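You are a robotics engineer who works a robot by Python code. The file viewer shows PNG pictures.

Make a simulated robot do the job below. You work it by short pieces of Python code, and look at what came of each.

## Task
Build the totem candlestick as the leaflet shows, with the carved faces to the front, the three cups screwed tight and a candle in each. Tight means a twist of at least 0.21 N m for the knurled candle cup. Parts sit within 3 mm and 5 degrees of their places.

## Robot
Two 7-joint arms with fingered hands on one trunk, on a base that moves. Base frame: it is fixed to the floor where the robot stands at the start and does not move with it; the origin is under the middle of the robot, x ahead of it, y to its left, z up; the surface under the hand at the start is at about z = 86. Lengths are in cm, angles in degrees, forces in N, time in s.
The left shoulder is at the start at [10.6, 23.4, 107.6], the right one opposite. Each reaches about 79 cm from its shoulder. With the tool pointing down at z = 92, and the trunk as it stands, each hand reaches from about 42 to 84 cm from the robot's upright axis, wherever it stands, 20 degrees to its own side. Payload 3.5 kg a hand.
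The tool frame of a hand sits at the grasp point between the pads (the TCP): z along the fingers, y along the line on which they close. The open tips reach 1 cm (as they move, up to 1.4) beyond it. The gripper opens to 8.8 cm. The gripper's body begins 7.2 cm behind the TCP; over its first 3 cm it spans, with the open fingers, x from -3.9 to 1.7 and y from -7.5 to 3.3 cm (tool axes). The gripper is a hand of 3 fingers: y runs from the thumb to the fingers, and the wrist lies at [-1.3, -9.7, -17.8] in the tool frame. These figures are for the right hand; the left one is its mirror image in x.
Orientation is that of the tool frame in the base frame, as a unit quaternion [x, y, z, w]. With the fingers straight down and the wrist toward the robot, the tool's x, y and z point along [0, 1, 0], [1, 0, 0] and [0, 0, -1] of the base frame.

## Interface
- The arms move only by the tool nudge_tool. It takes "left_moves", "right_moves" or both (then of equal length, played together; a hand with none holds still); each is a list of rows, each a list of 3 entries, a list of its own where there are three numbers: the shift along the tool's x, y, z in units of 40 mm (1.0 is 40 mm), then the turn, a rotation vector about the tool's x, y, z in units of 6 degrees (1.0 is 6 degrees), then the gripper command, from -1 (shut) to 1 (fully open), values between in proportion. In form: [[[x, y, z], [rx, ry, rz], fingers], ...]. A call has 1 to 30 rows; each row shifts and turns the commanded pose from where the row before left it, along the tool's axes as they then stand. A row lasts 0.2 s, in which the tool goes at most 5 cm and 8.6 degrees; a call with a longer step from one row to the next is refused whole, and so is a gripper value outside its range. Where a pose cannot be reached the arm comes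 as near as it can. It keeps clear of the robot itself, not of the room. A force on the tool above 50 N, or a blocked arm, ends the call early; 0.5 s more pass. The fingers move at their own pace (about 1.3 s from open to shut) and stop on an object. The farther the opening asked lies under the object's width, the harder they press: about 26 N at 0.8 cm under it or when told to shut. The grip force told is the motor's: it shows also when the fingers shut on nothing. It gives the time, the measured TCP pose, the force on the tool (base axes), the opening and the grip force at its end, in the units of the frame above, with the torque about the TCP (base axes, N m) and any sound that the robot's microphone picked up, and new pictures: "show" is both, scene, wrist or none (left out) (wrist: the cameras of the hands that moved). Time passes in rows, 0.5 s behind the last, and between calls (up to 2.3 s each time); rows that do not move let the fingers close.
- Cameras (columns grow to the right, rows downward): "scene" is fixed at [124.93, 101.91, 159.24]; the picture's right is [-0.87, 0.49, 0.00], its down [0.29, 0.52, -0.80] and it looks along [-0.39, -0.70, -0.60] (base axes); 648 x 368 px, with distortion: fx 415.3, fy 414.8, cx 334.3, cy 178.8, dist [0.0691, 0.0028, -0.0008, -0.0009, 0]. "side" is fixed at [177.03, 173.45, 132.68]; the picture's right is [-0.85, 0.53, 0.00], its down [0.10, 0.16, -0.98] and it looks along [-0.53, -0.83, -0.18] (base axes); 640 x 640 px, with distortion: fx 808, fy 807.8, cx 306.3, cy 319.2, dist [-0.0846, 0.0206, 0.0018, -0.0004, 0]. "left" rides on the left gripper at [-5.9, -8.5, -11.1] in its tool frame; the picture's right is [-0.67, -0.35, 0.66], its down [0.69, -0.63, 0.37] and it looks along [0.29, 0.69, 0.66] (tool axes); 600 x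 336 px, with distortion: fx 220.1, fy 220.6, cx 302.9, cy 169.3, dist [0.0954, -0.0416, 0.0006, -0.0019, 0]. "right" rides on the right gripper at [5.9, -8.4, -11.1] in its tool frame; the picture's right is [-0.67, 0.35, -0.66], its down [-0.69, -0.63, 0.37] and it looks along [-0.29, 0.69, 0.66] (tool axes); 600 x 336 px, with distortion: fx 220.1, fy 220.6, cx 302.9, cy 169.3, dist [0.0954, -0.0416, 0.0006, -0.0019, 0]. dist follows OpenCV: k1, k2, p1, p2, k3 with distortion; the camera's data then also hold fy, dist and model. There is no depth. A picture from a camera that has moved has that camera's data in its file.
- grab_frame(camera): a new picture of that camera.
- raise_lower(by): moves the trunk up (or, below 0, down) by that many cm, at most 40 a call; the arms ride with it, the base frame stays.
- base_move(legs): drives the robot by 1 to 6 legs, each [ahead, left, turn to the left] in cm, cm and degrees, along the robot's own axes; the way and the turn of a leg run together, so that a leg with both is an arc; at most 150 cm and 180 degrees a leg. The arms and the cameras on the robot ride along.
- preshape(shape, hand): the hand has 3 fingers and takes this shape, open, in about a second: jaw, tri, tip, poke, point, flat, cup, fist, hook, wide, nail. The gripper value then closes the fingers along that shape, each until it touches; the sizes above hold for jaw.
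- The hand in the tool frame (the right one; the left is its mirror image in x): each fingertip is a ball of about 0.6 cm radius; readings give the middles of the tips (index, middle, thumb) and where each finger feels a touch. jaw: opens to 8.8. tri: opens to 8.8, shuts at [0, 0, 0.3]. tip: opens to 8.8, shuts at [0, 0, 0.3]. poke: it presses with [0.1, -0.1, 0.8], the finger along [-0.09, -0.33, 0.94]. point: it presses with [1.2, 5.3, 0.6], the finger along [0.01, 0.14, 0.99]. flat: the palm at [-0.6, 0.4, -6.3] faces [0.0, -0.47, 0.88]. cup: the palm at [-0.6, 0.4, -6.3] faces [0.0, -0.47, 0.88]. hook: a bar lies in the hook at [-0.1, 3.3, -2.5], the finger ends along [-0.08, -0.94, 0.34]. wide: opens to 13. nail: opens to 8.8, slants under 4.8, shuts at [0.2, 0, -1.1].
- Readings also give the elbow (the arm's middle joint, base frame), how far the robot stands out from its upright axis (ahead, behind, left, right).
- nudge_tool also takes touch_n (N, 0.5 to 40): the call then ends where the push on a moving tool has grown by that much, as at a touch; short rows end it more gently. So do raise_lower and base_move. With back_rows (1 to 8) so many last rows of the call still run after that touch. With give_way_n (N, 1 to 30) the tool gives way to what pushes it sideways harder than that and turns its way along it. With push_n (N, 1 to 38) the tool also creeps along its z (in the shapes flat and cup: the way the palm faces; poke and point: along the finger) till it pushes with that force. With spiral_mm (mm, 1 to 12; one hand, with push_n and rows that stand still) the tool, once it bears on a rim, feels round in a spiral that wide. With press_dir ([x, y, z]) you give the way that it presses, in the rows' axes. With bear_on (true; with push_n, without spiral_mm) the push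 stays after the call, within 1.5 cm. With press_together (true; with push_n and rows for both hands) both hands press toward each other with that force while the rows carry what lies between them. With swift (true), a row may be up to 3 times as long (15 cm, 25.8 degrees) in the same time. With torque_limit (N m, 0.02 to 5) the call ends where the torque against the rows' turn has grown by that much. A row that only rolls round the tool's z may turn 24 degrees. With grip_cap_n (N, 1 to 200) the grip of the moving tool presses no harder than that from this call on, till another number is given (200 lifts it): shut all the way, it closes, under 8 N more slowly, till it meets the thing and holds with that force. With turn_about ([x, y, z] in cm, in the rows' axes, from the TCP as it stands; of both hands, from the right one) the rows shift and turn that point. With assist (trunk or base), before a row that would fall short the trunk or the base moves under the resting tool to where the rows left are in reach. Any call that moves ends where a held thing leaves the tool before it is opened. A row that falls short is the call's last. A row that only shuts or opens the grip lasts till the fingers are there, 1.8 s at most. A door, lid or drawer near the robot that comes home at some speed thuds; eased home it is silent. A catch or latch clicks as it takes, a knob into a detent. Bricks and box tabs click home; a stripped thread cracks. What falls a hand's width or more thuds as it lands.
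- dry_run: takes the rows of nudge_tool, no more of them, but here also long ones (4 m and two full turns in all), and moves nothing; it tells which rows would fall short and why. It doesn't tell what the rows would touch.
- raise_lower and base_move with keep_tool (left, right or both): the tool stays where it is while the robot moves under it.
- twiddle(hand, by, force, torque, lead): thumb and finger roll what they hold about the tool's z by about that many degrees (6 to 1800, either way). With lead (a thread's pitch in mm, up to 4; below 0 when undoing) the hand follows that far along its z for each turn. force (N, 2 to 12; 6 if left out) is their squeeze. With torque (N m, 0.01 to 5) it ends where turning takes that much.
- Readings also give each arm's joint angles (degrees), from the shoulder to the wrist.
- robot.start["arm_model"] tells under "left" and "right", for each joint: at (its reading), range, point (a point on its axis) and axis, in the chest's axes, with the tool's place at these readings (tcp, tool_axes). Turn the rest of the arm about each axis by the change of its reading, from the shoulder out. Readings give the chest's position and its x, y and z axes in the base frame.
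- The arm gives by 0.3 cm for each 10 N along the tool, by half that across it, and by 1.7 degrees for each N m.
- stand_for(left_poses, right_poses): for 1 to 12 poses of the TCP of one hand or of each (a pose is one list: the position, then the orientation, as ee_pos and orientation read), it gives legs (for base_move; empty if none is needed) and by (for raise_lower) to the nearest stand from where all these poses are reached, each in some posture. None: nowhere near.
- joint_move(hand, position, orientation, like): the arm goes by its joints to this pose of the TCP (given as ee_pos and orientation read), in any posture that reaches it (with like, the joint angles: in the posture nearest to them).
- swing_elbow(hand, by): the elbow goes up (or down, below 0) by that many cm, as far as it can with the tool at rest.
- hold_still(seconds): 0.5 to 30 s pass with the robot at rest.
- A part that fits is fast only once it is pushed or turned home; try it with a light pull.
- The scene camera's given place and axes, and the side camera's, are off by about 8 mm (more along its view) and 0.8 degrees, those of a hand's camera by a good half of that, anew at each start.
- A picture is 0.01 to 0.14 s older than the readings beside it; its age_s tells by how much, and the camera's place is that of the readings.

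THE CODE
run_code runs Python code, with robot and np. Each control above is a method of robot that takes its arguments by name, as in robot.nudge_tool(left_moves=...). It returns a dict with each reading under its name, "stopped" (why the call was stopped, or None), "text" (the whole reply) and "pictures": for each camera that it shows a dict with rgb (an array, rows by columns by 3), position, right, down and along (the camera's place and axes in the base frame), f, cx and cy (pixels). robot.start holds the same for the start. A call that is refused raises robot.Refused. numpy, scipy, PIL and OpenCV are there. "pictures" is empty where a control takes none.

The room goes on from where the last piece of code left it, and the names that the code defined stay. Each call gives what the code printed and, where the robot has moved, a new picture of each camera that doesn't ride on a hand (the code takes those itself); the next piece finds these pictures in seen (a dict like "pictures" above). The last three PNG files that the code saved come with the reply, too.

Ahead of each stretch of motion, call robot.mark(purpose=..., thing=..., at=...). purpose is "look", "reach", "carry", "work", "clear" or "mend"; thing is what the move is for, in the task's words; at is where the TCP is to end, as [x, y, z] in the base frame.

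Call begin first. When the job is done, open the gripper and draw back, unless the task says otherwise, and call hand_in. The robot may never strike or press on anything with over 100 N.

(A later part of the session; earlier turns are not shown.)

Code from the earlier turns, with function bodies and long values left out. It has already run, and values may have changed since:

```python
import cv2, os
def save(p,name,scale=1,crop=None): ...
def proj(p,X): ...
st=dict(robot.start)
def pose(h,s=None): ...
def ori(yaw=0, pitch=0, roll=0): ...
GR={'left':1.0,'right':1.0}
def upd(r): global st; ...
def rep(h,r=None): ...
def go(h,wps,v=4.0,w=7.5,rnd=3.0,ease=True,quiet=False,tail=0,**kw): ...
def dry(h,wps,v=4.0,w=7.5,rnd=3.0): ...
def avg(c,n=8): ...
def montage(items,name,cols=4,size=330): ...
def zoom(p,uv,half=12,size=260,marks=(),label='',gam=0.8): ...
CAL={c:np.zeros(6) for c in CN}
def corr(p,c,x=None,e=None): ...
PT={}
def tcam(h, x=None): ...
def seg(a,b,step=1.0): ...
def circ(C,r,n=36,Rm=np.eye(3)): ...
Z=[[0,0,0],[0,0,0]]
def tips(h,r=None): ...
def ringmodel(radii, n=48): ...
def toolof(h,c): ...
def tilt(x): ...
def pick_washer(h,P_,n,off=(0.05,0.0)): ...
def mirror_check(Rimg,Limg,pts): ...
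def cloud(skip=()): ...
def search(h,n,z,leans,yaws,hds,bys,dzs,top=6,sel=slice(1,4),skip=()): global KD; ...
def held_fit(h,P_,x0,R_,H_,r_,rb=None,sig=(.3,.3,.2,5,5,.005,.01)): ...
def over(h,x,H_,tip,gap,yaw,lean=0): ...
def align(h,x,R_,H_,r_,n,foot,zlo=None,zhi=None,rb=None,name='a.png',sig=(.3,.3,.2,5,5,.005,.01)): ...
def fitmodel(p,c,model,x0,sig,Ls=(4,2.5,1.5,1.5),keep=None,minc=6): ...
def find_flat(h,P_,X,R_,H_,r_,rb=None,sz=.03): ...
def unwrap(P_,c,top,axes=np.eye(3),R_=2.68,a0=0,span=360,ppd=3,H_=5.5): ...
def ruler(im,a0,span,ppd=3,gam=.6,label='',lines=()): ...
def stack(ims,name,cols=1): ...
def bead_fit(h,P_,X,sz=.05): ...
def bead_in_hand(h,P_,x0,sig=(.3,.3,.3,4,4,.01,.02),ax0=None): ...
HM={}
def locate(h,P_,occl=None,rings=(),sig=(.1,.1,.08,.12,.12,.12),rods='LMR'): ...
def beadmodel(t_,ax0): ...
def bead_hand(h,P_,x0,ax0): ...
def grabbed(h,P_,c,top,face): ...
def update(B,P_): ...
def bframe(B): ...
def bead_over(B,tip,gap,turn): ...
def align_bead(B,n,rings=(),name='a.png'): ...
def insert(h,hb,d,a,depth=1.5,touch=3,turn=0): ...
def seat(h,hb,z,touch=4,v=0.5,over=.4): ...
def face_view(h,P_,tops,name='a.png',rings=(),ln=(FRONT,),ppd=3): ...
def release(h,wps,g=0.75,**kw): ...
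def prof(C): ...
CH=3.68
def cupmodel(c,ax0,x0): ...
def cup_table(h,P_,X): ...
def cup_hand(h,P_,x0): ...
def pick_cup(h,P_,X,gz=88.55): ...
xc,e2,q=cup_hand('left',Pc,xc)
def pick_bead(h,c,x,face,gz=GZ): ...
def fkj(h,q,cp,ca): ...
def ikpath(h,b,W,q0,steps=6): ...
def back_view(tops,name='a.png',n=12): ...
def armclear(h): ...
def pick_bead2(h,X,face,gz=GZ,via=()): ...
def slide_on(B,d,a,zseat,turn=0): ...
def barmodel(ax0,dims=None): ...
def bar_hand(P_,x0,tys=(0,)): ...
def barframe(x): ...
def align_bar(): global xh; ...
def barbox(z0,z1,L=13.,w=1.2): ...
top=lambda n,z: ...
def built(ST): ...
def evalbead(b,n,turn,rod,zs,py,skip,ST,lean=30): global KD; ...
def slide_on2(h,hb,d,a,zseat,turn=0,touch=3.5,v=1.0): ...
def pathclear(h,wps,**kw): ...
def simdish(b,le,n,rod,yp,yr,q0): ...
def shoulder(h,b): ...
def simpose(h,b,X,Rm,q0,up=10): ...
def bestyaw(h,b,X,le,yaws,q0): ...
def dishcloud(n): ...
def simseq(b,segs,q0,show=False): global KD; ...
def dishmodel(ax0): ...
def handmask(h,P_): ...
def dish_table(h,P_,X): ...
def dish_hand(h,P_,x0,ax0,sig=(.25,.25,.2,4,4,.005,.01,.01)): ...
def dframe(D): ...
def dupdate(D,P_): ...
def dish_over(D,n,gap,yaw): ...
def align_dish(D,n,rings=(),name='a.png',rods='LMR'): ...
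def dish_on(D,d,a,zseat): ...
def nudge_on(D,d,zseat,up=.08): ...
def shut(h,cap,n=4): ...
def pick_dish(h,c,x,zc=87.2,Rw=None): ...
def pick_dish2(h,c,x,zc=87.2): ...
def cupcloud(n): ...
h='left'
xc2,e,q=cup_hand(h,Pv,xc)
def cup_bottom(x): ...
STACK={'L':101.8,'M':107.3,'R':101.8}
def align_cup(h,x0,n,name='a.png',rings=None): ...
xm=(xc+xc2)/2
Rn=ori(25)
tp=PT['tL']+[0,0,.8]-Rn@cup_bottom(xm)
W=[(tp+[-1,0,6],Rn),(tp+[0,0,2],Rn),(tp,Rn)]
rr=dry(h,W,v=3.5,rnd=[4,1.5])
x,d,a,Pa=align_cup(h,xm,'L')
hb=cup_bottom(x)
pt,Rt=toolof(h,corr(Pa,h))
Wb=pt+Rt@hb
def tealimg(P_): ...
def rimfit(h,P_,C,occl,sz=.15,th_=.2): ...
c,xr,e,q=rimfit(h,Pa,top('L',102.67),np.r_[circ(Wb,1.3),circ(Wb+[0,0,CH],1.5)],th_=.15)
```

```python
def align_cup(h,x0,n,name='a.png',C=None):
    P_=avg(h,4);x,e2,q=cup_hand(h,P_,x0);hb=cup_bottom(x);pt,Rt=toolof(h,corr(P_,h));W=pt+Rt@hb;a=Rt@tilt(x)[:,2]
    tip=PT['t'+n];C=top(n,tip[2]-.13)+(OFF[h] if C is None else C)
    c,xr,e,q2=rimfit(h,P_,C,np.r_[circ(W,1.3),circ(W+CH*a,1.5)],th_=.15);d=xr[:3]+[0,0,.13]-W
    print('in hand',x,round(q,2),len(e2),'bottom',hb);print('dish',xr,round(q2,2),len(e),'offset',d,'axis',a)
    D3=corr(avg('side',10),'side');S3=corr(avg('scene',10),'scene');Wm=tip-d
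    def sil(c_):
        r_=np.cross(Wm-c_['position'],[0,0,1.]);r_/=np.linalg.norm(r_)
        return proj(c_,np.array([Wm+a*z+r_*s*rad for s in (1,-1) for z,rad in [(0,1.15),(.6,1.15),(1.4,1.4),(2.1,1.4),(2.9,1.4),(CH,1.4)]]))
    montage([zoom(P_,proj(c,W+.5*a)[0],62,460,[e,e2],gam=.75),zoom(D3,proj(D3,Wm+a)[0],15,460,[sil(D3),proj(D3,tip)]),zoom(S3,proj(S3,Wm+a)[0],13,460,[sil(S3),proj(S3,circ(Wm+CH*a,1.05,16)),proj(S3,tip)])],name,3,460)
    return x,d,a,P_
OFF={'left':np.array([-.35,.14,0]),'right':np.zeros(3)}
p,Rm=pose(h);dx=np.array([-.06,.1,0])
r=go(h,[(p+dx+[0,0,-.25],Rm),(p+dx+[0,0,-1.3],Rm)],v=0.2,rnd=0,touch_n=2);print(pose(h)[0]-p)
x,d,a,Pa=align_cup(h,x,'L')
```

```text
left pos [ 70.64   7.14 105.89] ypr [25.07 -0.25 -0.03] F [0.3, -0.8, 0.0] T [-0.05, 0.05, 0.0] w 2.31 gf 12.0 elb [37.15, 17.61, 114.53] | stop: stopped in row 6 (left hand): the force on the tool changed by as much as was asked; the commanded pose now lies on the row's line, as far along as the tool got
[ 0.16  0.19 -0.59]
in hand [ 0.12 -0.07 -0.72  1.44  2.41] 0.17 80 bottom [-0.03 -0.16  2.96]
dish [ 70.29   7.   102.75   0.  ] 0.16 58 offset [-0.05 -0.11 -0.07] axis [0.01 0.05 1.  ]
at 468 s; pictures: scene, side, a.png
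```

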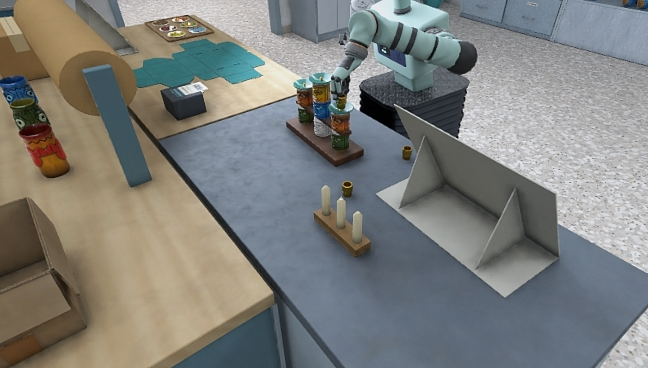

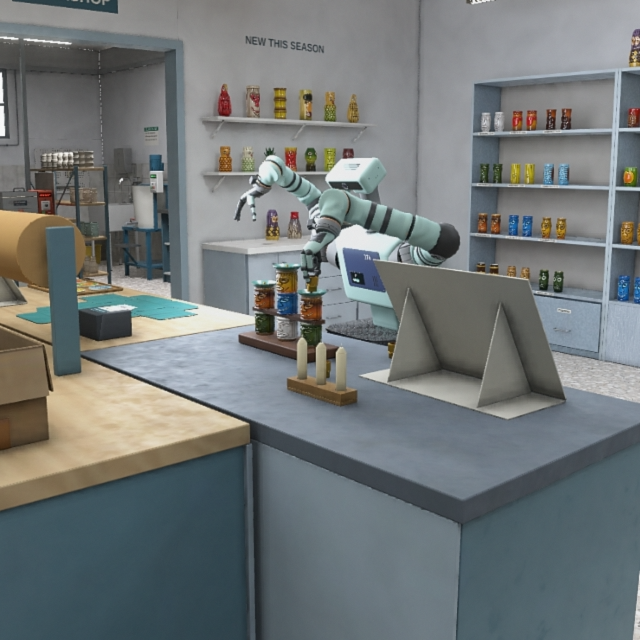

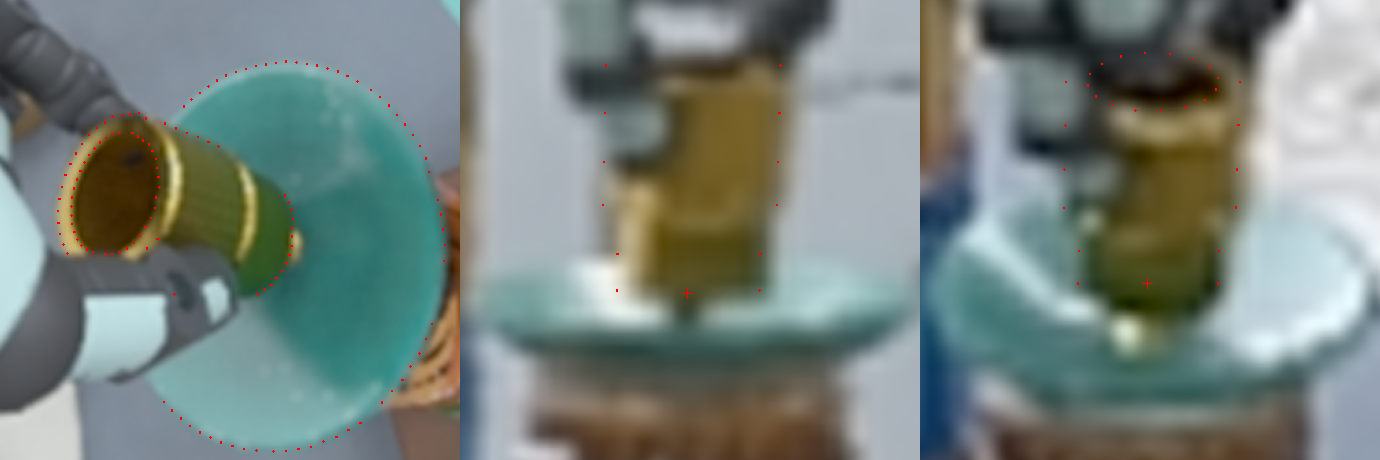

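```python
p,Rm=pose(h);dx=np.array([.04,-.15,0])
r=go(h,[(p+dx+[0,0,.06],Rm),(p+dx+[0,0,-.7],Rm)],v=0.16,rnd=0,touch_n=3);print(pose(h)[0]-p,r.get('heard'))
x,d,a,Pa=align_cup(h,x,'L')
```

```text
left pos [ 70.5    7.03 105.93] ypr [24.91 -0.1  -0.06] F [-0.4, 0.3, -0.7] T [0.01, -0.01, -0.02] w 2.31 gf 12.6 elb [37.32, 17.43, 114.32] | stop: stopped in row 5 (left hand): the force on the tool changed by as much as was asked; the commanded pose now lies on the row's line, as far along as the tool got
[-0.14 -0.11  0.04] None
in hand [ 0.12 -0.06 -0.71  1.2   1.5 ] 0.16 77 bottom [ 0.02 -0.14  2.96]
dish [ 70.29   7.05 102.72   0.  ] 0.17 60 offset [-0.05 -0.03 -0.04] axis [0.01 0.03 1.  ]
at 470 s; pictures: scene, side, a.png
```

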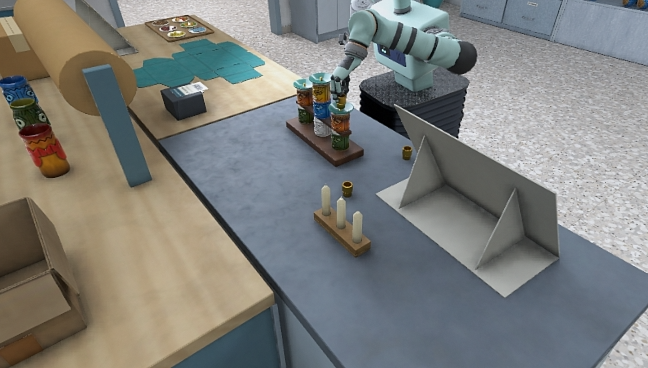

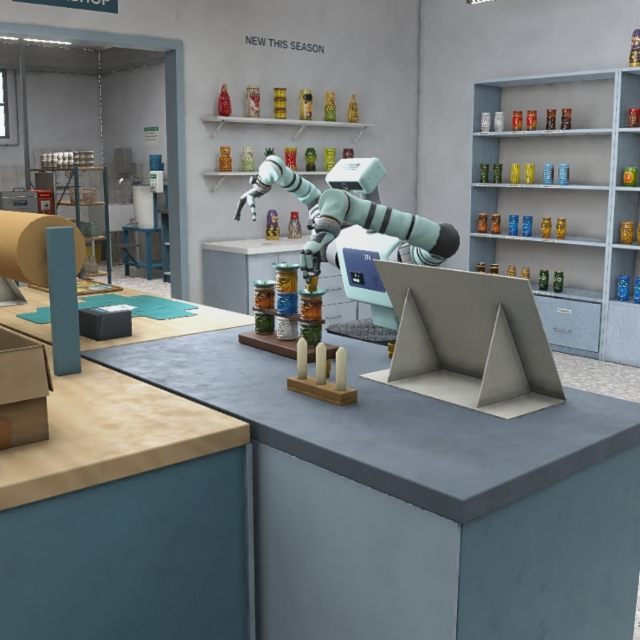

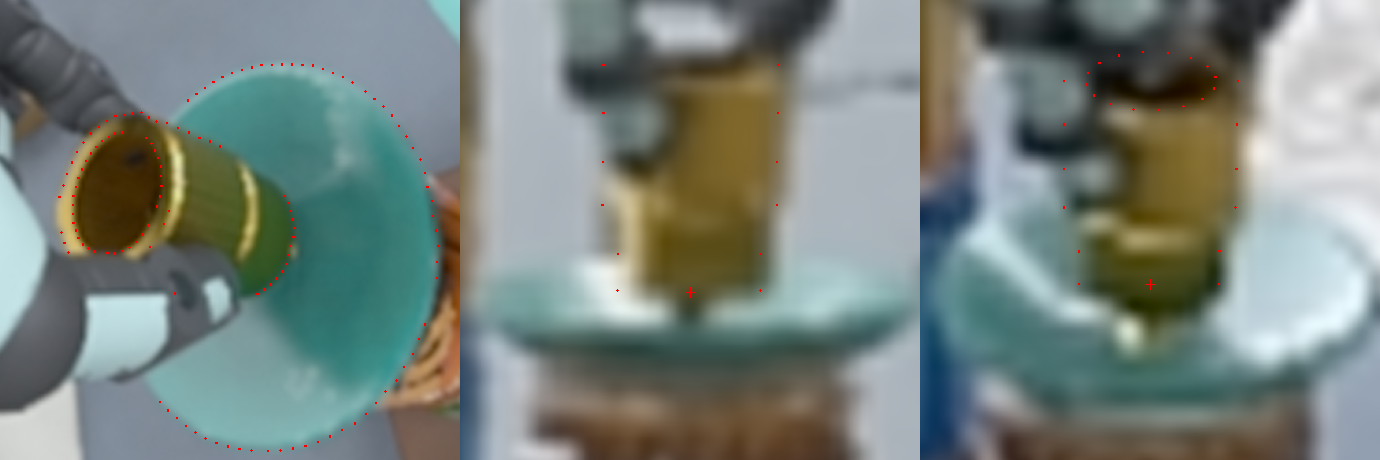

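```python
def turn_rows(deg,ax,step=8.,g=-1):
    n=int(np.ceil(abs(deg)/step));t=np.radians(deg/n);Q=np.array([[np.cos(t),-np.sin(t),0],[np.sin(t),np.cos(t),0],[0,0,1]]);a_=np.array([ax[0],ax[1],0])
    return [[((a_-Q@a_)/4).tolist(),[0,0,deg/n/6],g]]*n
robot.mark(purpose='work',thing='candle cup',at=[*PT['tL'][:2],104.9])
p0_,R0_=pose(h)
r=upd(robot.nudge_tool(left_moves=turn_rows(84,[.05,-.1]),push_n=3,torque_limit=0.15));rep(h,r);print(pose(h)[0]-p0_)
print([l for l in r['text'].split('\n') if not l.startswith('right')]);armclear(h)
x,d,a,Pa=align_cup(h,x,'L')
```

```text
left pos [ 70.5    6.84 105.3 ] ypr [-59.04   0.11  -0.03] F [-1.1, -0.5, 1.3] T [-0.03, 0.0, 0.06] w 2.29 gf 12.4 elb [40.38, 16.24, 110.48] | stop: None
[ 0.   -0.19 -0.63]
['clock: 472.4', 'left_ee_pos: [70.5, 6.84, 105.3]', 'left_orientation: [0.964, 0.267, 0.0, 0.001]', 'left_wrist_force: [-1.1, -0.5, 1.3]', 'left_wrist_torque: [-0.03, 0.0, 0.06]', 'left_gripper_width: 2.29', 'left_gripper_force: 12.4', 'left_shape: tip', 'left_fingertips: [[-0.01, 1.77, 0.31], [0.75, -0.15, -4.94], [-0.06, -1.79, 0.12]]', 'left_touch: [[-0.12, 1.38, 0.29], -, [-0.08, -1.33, 0.14]]', 'left_joint angles: [84.9, 76.9, -37.9, 66.8, 148.1, -111.0, -8.8]', 'left_elbow: [40.38, 16.24, 110.48]', "left joints allow a turn about the tool's z of: [20.0, -170.0]", 'trunk travel left (down, up): [-14.9, 30.6]', 'robot x, y, heading: [13.15, -32.04, 2.0]', 'stands out: [62.0, 25.7, 54.0, 55.4]', 'chest position: [17.83, -31.97, 106.6]', 'chest axes: [[0.9687, 0.0348, -0.2459], [-0.0358, 0.9994, 0.0005], [0.2457, 0.0083, 0.9693]]']
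arm clearance 11.7 at [ 63.1   15.75 121.46] to [ 67.7   28.57 112.41]
in hand [ 0.03 -0.03 -0.74  0.45  0.31] 0.19 77 bottom [ 0.01 -0.06  2.94]
dish [ 70.51   6.84 102.73  -0.  ] 0.21 59 offset [0.05 0.05 0.4 ] axis [0. 0. 1.]
at 472 s; pictures: scene, side, a.png
```

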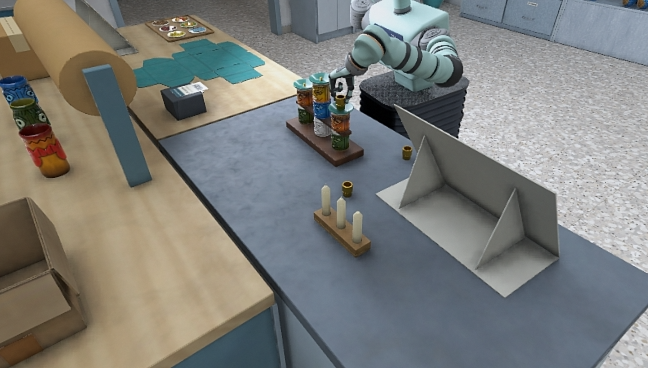

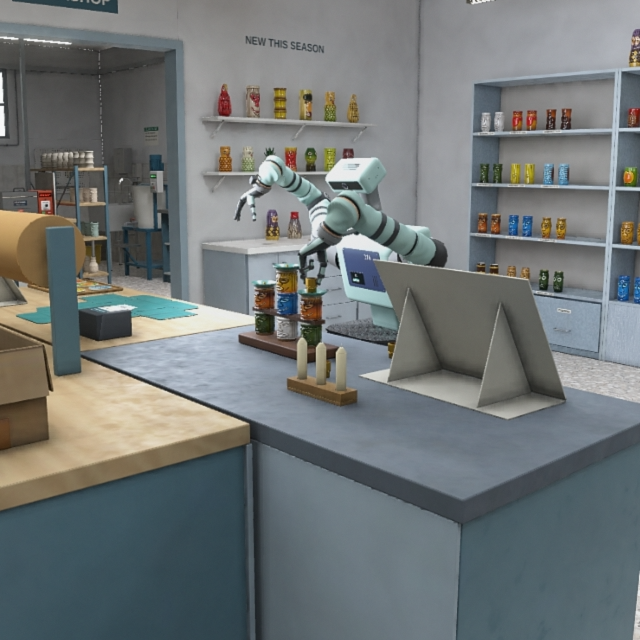

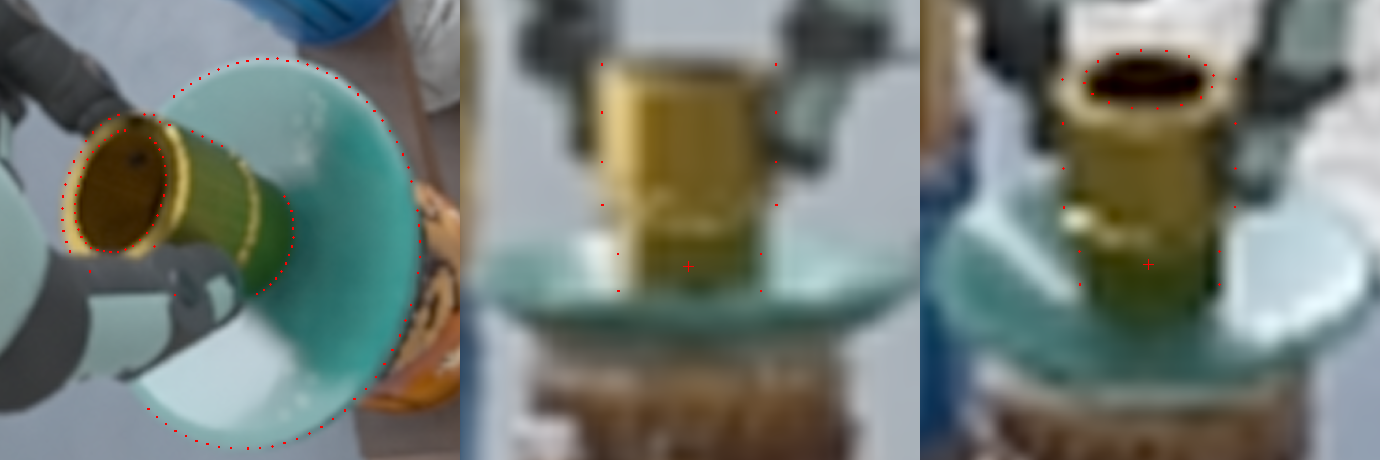

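```python
p0_,R0_=pose(h)
r=upd(robot.twiddle(hand=h,by=1800,force=8,torque=0.1,lead=1.25));rep(h,r);print(pose(h)[0]-p0_)
print([l for l in r['text'].split('\n') if not l.startswith('right')])
x,d,a,Pa=align_cup(h,x,'L',C=np.zeros(3))
```

```text
left pos [ 70.49   7.   104.86] ypr [-59.26   0.22  -0.06] F [0.3, -1.2, -0.2] T [0.0, 0.0, -0.03] w 2.51 gf 0.1 elb [40.38, 16.39, 110.87] | stop: the twist at the wrist rose to the torque asked for
[-0.01  0.16 -0.44]
['clock: 529.8', 'left_ee_pos: [70.49, 7.0, 104.86]', 'left_orientation: [0.964, 0.265, 0.0, 0.002]', 'left_wrist_force: [0.3, -1.2, -0.2]', 'left_wrist_torque: [0.0, 0.0, -0.03]', 'left_gripper_width: 2.51', 'left_gripper_force: 0.1', 'left_shape: tip', 'left_fingertips: [[-0.89, 1.89, 0.43], [0.71, -0.28, -4.26], [0.88, -1.91, 0.32]]', 'left_joint angles: [84.3, 77.0, -37.8, 67.1, 147.9, -110.8, -9.2]', 'left_elbow: [40.38, 16.39, 110.87]', 'trunk travel left (down, up): [-14.9, 30.6]', 'robot x, y, heading: [13.15, -32.04, 2.0]', 'stands out: [62.1, 25.7, 54.1, 55.3]', 'chest position: [17.87, -31.91, 106.59]', 'chest axes: [[0.9686, 0.0345, -0.2463], [-0.0356, 0.9994, 0.0], [0.2461, 0.0088, 0.9692]]', 'fingers rolled: 1039.0', 'strokes: 29', 'stopped: the twist at the wrist rose to the torque asked for']
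in hand [-0.02  0.02 -0.74  0.08 -0.  ] 0.16 89 bottom [-0.02  0.02  2.94]
dish [ 70.47   6.81 102.61  -0.  ] 0.18 57 offset [0.04 0.01 0.81] axis [-0.  0.  1.]
at 530 s; pictures: scene, side, a.png
```

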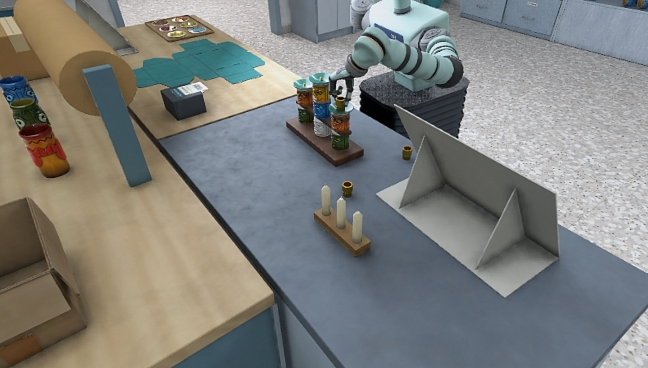

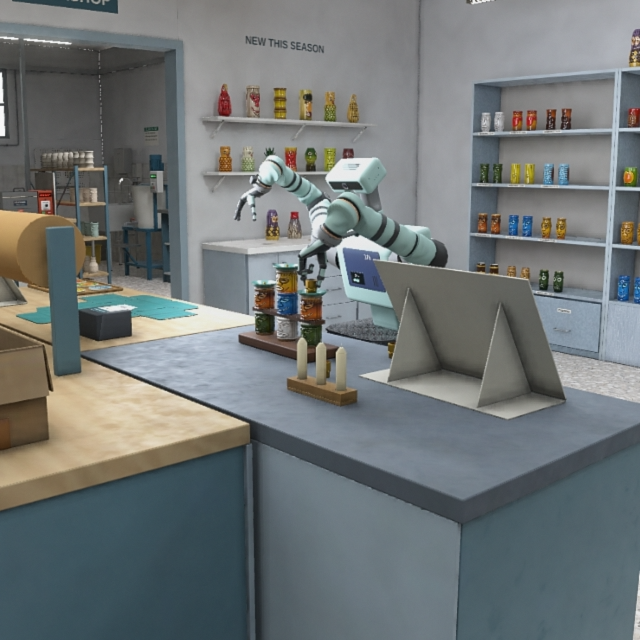

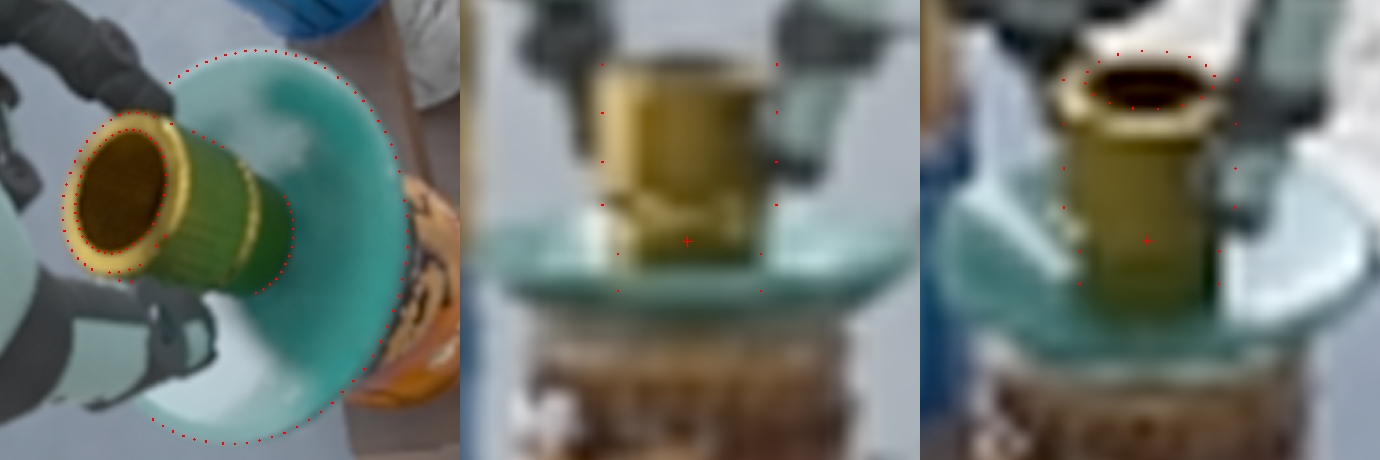

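```python
def keys(r): return [l for l in r['text'].split('\n') if not l.startswith('right') and not any(l.startswith(k) for k in ('chest','robot x','stands','trunk','left_orient','left_shape','left_elbow'))]
rows=[Z+[0.0]]+turn_rows(-48,[0,0],16,0.0)
r=upd(robot.nudge_tool(left_moves=rows));GR[h]=0.0;rep(h,r);tips(h,r)
x,e2,q=cup_hand(h,avg(h,3),x);print('in hand',x,q)
r=shut(h,26);tips(h,r)
T0=np.array(st['left_wrist_torque'])
r=upd(robot.nudge_tool(left_moves=turn_rows(45,[x[0],x[1]],1.5),torque_limit=0.27));rep(h,r);print(keys(r))
```

```text
left pos [ 70.52   7.03 104.82] ypr [-11.12   0.35  -0.29] F [0.4, 0.0, 0.2] T [-0.04, 0.01, -0.01] w 4.18 gf 0.0 elb [35.26, 18.95, 112.34] | stop: None
tips tool [[0.02, 2.78, 0.27], [0.7, -0.38, -3.87], [-0.04, -2.76, 0.36]] base [[73.25, 6.51, 104.57], [70.26, 7.81, 108.68], [67.81, 7.52, 104.44]]
in hand [-0.06 -0.1  -0.77  0.61  0.19] 0.2365269590142523
left pos [ 70.43   7.1  104.75] ypr [-11.03   0.27  -0.22] F [-0.9, 0.6, -0.8] T [0.0, 0.01, 0.03] w 2.25 gf 25.4 elb [35.26, 18.95, 112.34] | stop: None
tips tool [[0.02, 1.73, 0.26], [0.67, -0.25, -4.21], [-0.02, -1.68, 0.22]] base [[72.13, 6.79, 104.5], [70.3, 7.82, 108.96], [68.78, 7.4, 104.52]]
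touch tool [[0.04, 1.52, 0.31], None, [-0.04, -1.3, 0.26]] base [[71.93, 6.85, 104.45], None, [69.15, 7.31, 104.48]]
left pos [ 70.81   6.82 104.71] ypr [-45.59  -0.07  -0.47] F [6.7, -2.5, -2.4] T [0.03, 0.0, 0.03] w 0.62 gf 26.0 elb [38.97, 17.32, 111.12] | stop: stopped in row 25 (left hand): the held thing left the tool; the commanded pose is now the measured one
['clock: 540.2', 'left_ee_pos: [70.81, 6.82, 104.71]', 'left_wrist_force: [6.7, -2.5, -2.4]', 'left_wrist_torque: [0.03, 0.0, 0.03]', 'left_gripper_width: 0.62', 'left_gripper_force: 26.0', 'left_fingertips: [[-0.14, 0.23, 0.0], [0.68, -0.22, -4.27], [0.46, 0.67, -0.33]]', 'left_joint angles: [81.9, 80.8, -37.6, 74.8, 139.4, -100.4, 1.1]', "left joints allow a turn about the tool's z of: [30.0, -160.0]", 'stopped in row 25 (left hand): the held thing left the tool; the commanded pose is now the measured one']
at 540 s; pictures: scene, side
```

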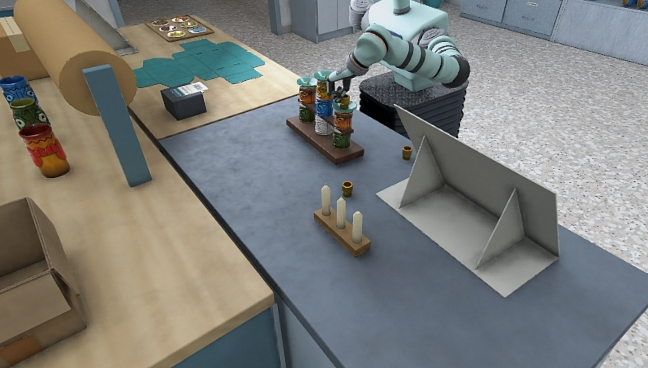

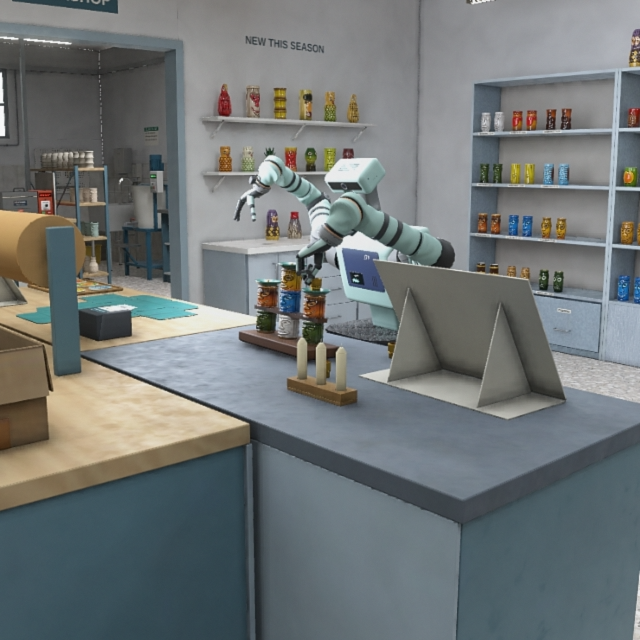

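```python
Pm=avg(h,3);D3=corr(avg('side',8),'side');S3=corr(avg('scene',8),'scene')
ctr=np.array([71.5,-3,97])
mk=[seg(top(n,88.7),top(n,PT['t'+n][2]),1.) for n in 'LMR']+[PT[k] for k in ['bNL','bFL','bFR','bNR']]
montage([zoom(D3,proj(D3,ctr)[0],62,660,[proj(D3,m) for m in mk]),zoom(S3,proj(S3,ctr)[0],55,660,[proj(S3,m) for m in mk])],'a.png',2,660)
save(Pm,'b.png',2);print({k:PT[k] for k in ['bNL','bFL','bFR','bNR']})
r=upd(robot.grab_frame(camera='left')) if False else None
print(st['left_wrist_force'])
```

```text
{'bNL': array([64.47, 10.9 , 88.75]), 'bFL': array([74.99, 12.04, 88.76]), 'bFR': array([ 78.26, -17.12,  88.75]), 'bNR': array([ 67.71, -18.28,  88.76])}
[6.7, -2.5, -2.4]
at 540 s; pictures: a.png, b.png
```

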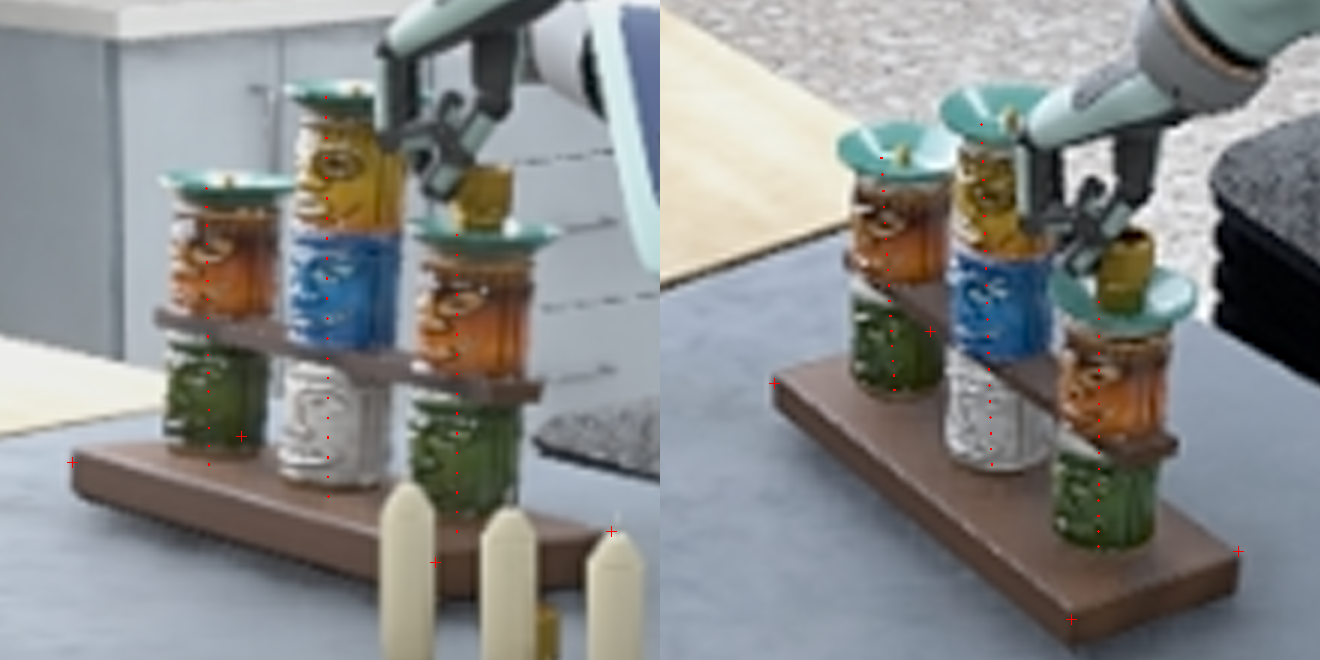

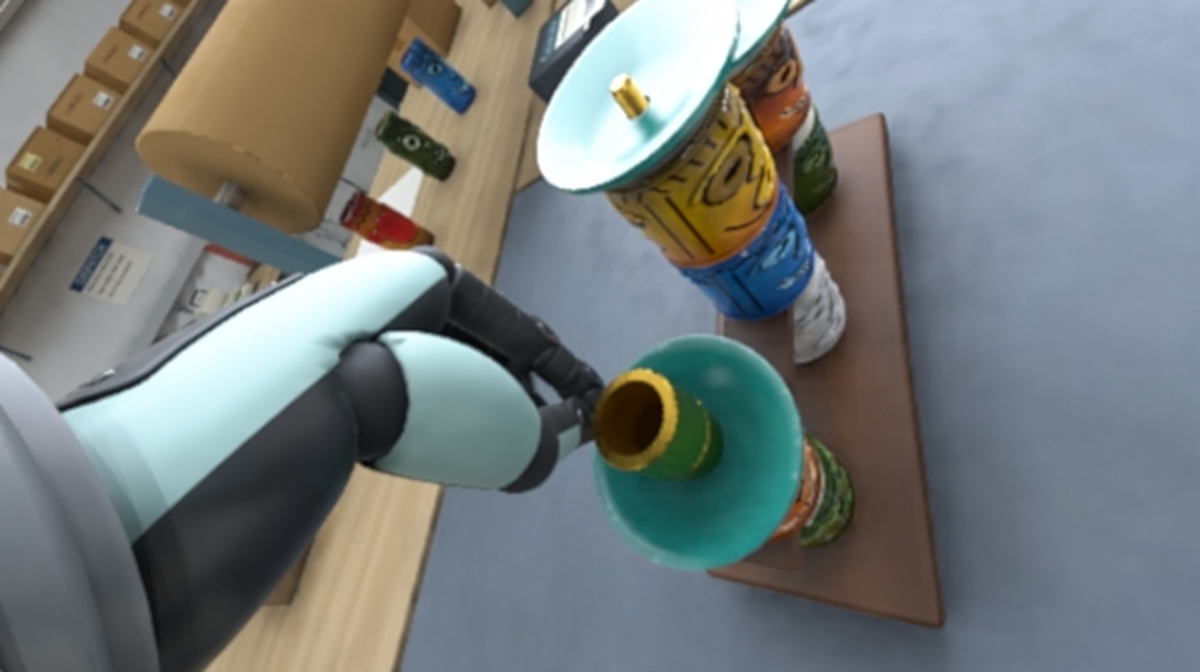

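```python
p,Rm=pose(h);dv=np.array([2.3,0.22,-.25])
robot.mark(purpose='mend',thing='candle cup',at=(p+dv).tolist())
r=go(h,[(p+dv,Rm)],v=0.15,tail=2);print(keys(r))
Pm=avg(h,3);D3=corr(avg('side',10),'side');S3=corr(avg('scene',10),'scene')
montage([zoom(D3,proj(D3,ctr)[0],62,660,[proj(D3,m) for m in mk]),zoom(S3,proj(S3,ctr)[0],55,660,[proj(S3,m) for m in mk])],'a.png',2,660)
save(Pm,'b.png',2)
```

```text
left pos [ 72.98   7.19 104.54] ypr [-45.33  -0.07  -0.47] F [2.7, -0.7, -0.7] T [0.01, -0.04, 0.0] w 0.29 gf 25.4 elb [40.68, 16.2, 110.63] | stop: None
['clock: 544.7', 'left_ee_pos: [72.98, 7.19, 104.54]', 'left_wrist_force: [2.7, -0.7, -0.7]', 'left_mean force: [1.25, -0.27, -0.37]', 'left_wrist_torque: [0.01, -0.04, 0.0]', 'left_gripper_width: 0.29', 'left_gripper_force: 25.4', 'left_fingertips: [[-0.38, -0.71, -0.41], [0.78, 0.02, -4.49], [0.41, 1.08, -0.43]]', 'left_touch: [[-0.42, -0.22, -0.7], -, -]', 'left_joint angles: [85.0, 76.1, -38.8, 67.3, 137.5, -102.7, -0.8]', "left joints allow a turn about the tool's z of: [40.0, -160.0]"]
at 545 s; pictures: scene, side, a.png, b.png
```

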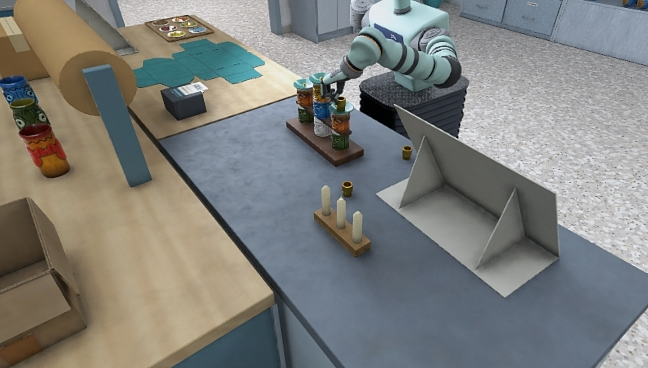

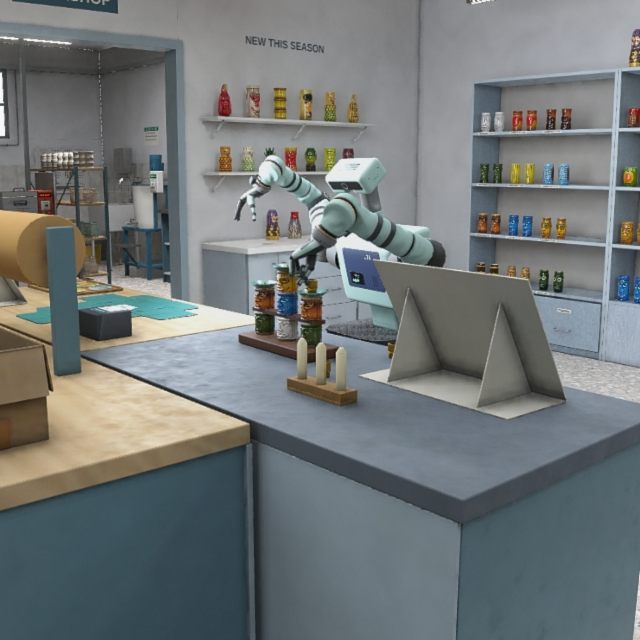

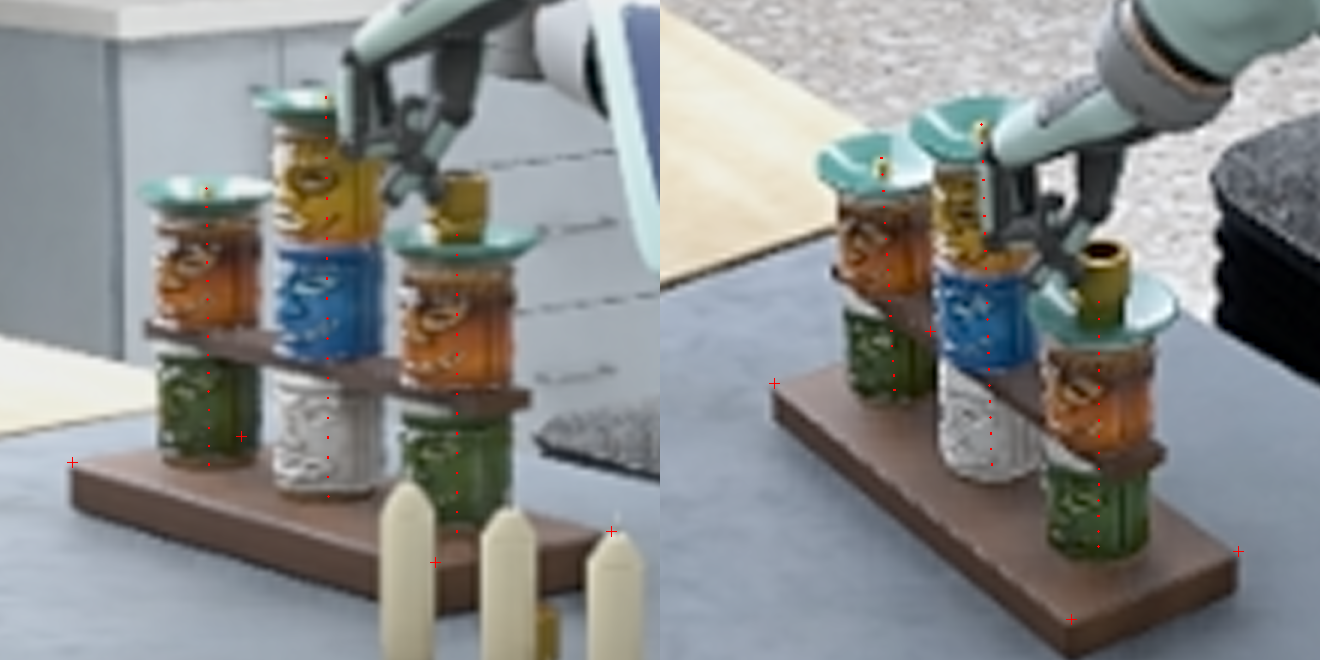

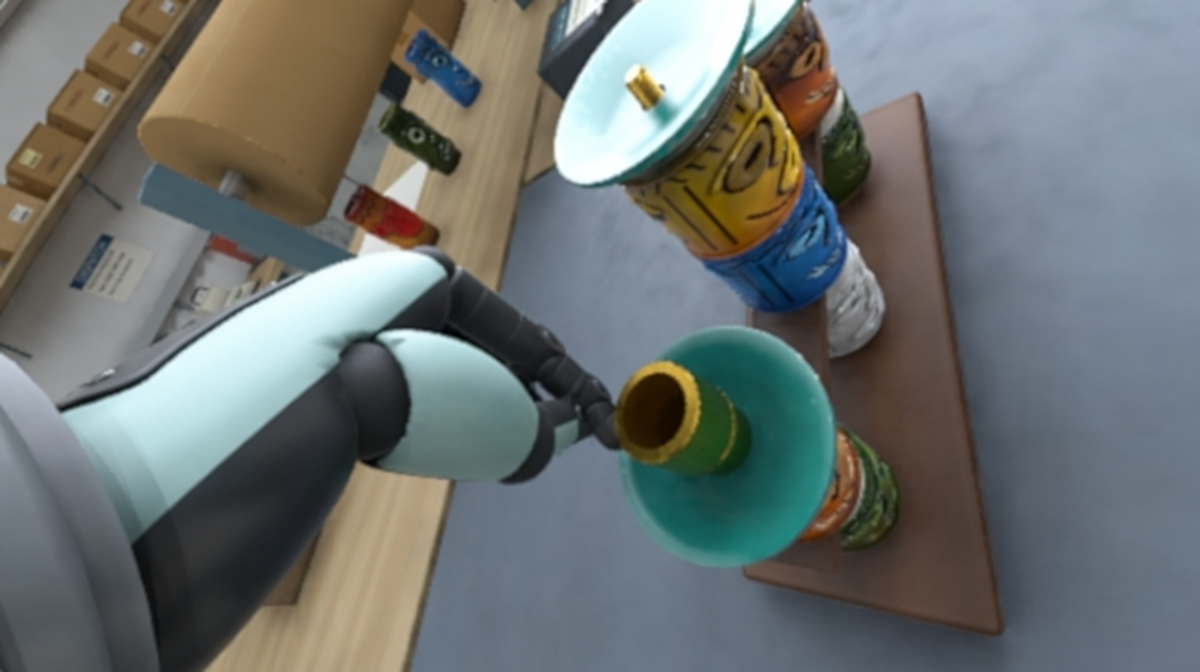

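```python
p,Rm=pose(h)
r=go(h,[(p+[.5,0,.3],Rm),(p+[.3,0,3.2],ori(-30))],v=1.2,rnd=.4)
r=upd(robot.preshape(shape='jaw',hand=h));GR[h]=1;tips(h,r)
Rw=ori(21);tg=top('L',104.7)-Rw@[.1,0,0]+[-.1,.1,0]
r=go(h,[(tg+[0,0,2.2],Rw,0.5)],v=2)
def cup_fixed(h,P_,X):
    c,x,e,q=cup_table(h,P_,X);return c,x,e,q
Pm=avg(h,4);c=corr(Pm,h)
X0=top('L',105.5)+[-.2,.15,0]
c,xr,e1,q1=rimfit(h,Pm,top('L',102.67)+[-.2,.15,0],np.r_[circ(X0-[0,0,CH],1.3),circ(X0,1.5)],th_=.15);print('dish',xr,q1,len(e1))
xq,e,q=fitmodel(Pm,c,cupmodel(c,np.eye(3),xr[:3]+[0,0,2.85]),[*(xr[:3]+[0,0,2.85]),0,0],[.1,.1,.2,.01,.01],Ls=(3,2,1.5));print('cup',xq,q,len(e))
montage([zoom(Pm,proj(c,X0-[0,0,2])[0],62,660,[e,e1],gam=.75)],'a.png',1,660)
back_view({'brown L':top('L',101.3),'green L':top('L',94.75)},name='b.png')
```

```text
left pos [ 73.23   7.08 107.93] ypr [-29.84  -0.06  -0.1 ] F [0.2, -0.4, 0.6] T [0.0, -0.01, 0.0] w 0.37 gf 25.9 elb [39.85, 16.29, 112.24] | stop: None
tips tool [[-0.44, 4.35, 0.36], [0.91, 4.16, 0.4], [0.3, -4.44, 0.19]] base [[76.78, 4.55, 107.56], [77.29, 5.82, 107.52], [69.53, 9.57, 107.73]]
left pos [ 70.24   7.05 106.76] ypr [21.03  0.35  0.1 ] F [0.6, -0.5, 0.3] T [-0.01, 0.02, 0.01] w 6.87 gf 0.0 elb [36.8, 17.73, 114.94] | stop: None
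dish [ 70.29   6.94 102.81   0.01] 0.1667311692984697 52
cup [ 70.36   6.79 105.71  -0.     0.  ] 0.10938455892868348 91
at 549 s; pictures: scene, side, a.png, b.png
```

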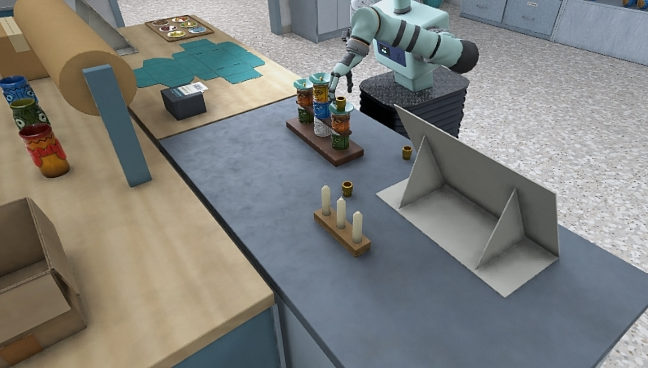

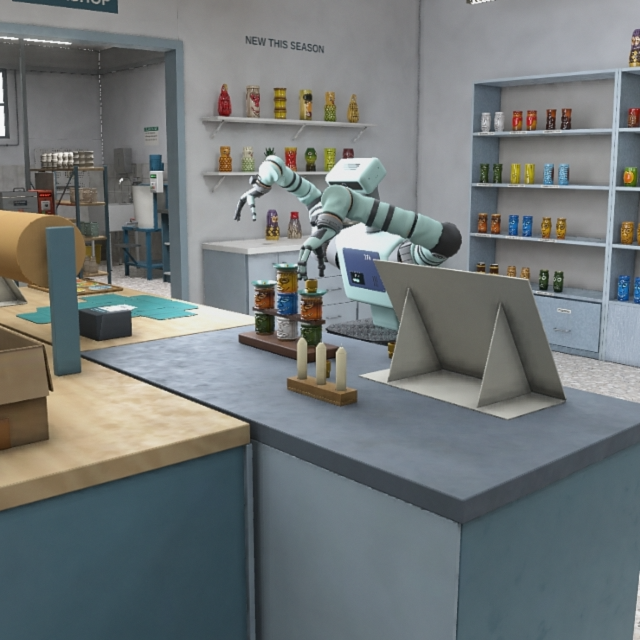

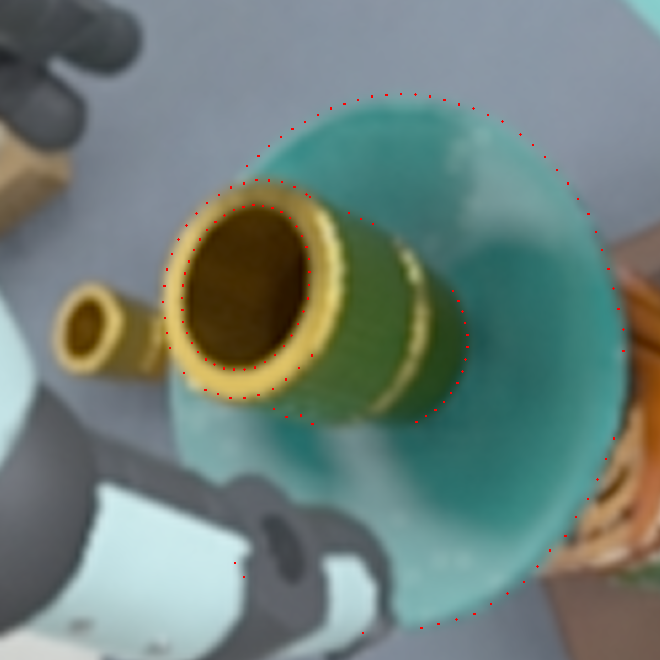

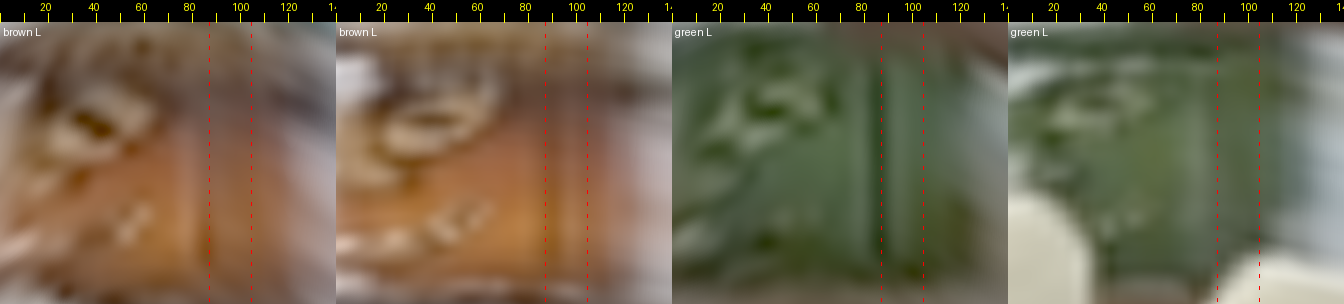

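```python
pt,Rt=toolof(h,c);p,Rm=pose(h);dp=(xq[:3]-[0,0,.95])-(pt+Rt@[.12,-.03,0]);print(dp)
robot.mark(purpose='work',thing='candle cup',at=(p+dp).tolist())
r=go(h,[(p+dp+[0,0,1.2],Rm,0.2),(p+dp,Rm,0.0)],v=1,rnd=.5)
r=shut(h,15);tips(h,r)
Pm=avg(h,3);x,e,q=cup_hand(h,Pm,[.12,0,-.95,0,0]);print(x,q)
montage([zoom(Pm,proj(tcam(h),x[:3]+[0,0,1.5])[0],50,600,[e],gam=.75)],'a.png',1,600)
```

```text
[ 0.01 -0.33 -2.13]
left pos [ 70.38   6.64 104.75] ypr [20.94  0.32 -0.06] F [0.1, -0.2, -0.7] T [-0.03, -0.02, 0.01] w 4.49 gf 0.0 elb [36.73, 17.83, 114.04] | stop: None
left pos [ 70.39   6.74 104.66] ypr [20.94  0.32 -0.06] F [0.9, 0.5, -0.1] T [0.0, -0.01, -0.04] w 2.18 gf 12.7 elb [36.73, 17.83, 114.04] | stop: None
tips tool [[-0.57, 1.7, 0.28], [1.03, 1.58, 0.39], [-0.04, -1.66, 0.26]] base [[72.18, 6.82, 104.39], [71.5, 8.27, 104.28], [68.86, 6.11, 104.39]]
touch tool [[-0.35, 1.4, 0.34], [0.79, 1.32, 0.39], [0.03, -1.31, 0.17]] base [[71.82, 6.91, 104.33], [71.34, 7.95, 104.28], [69.16, 6.3, 104.48]]
[ 0.08 -0.05 -0.96  0.27 -0.23] 0.1566755096784737
at 552 s; pictures: scene, side, a.png
```

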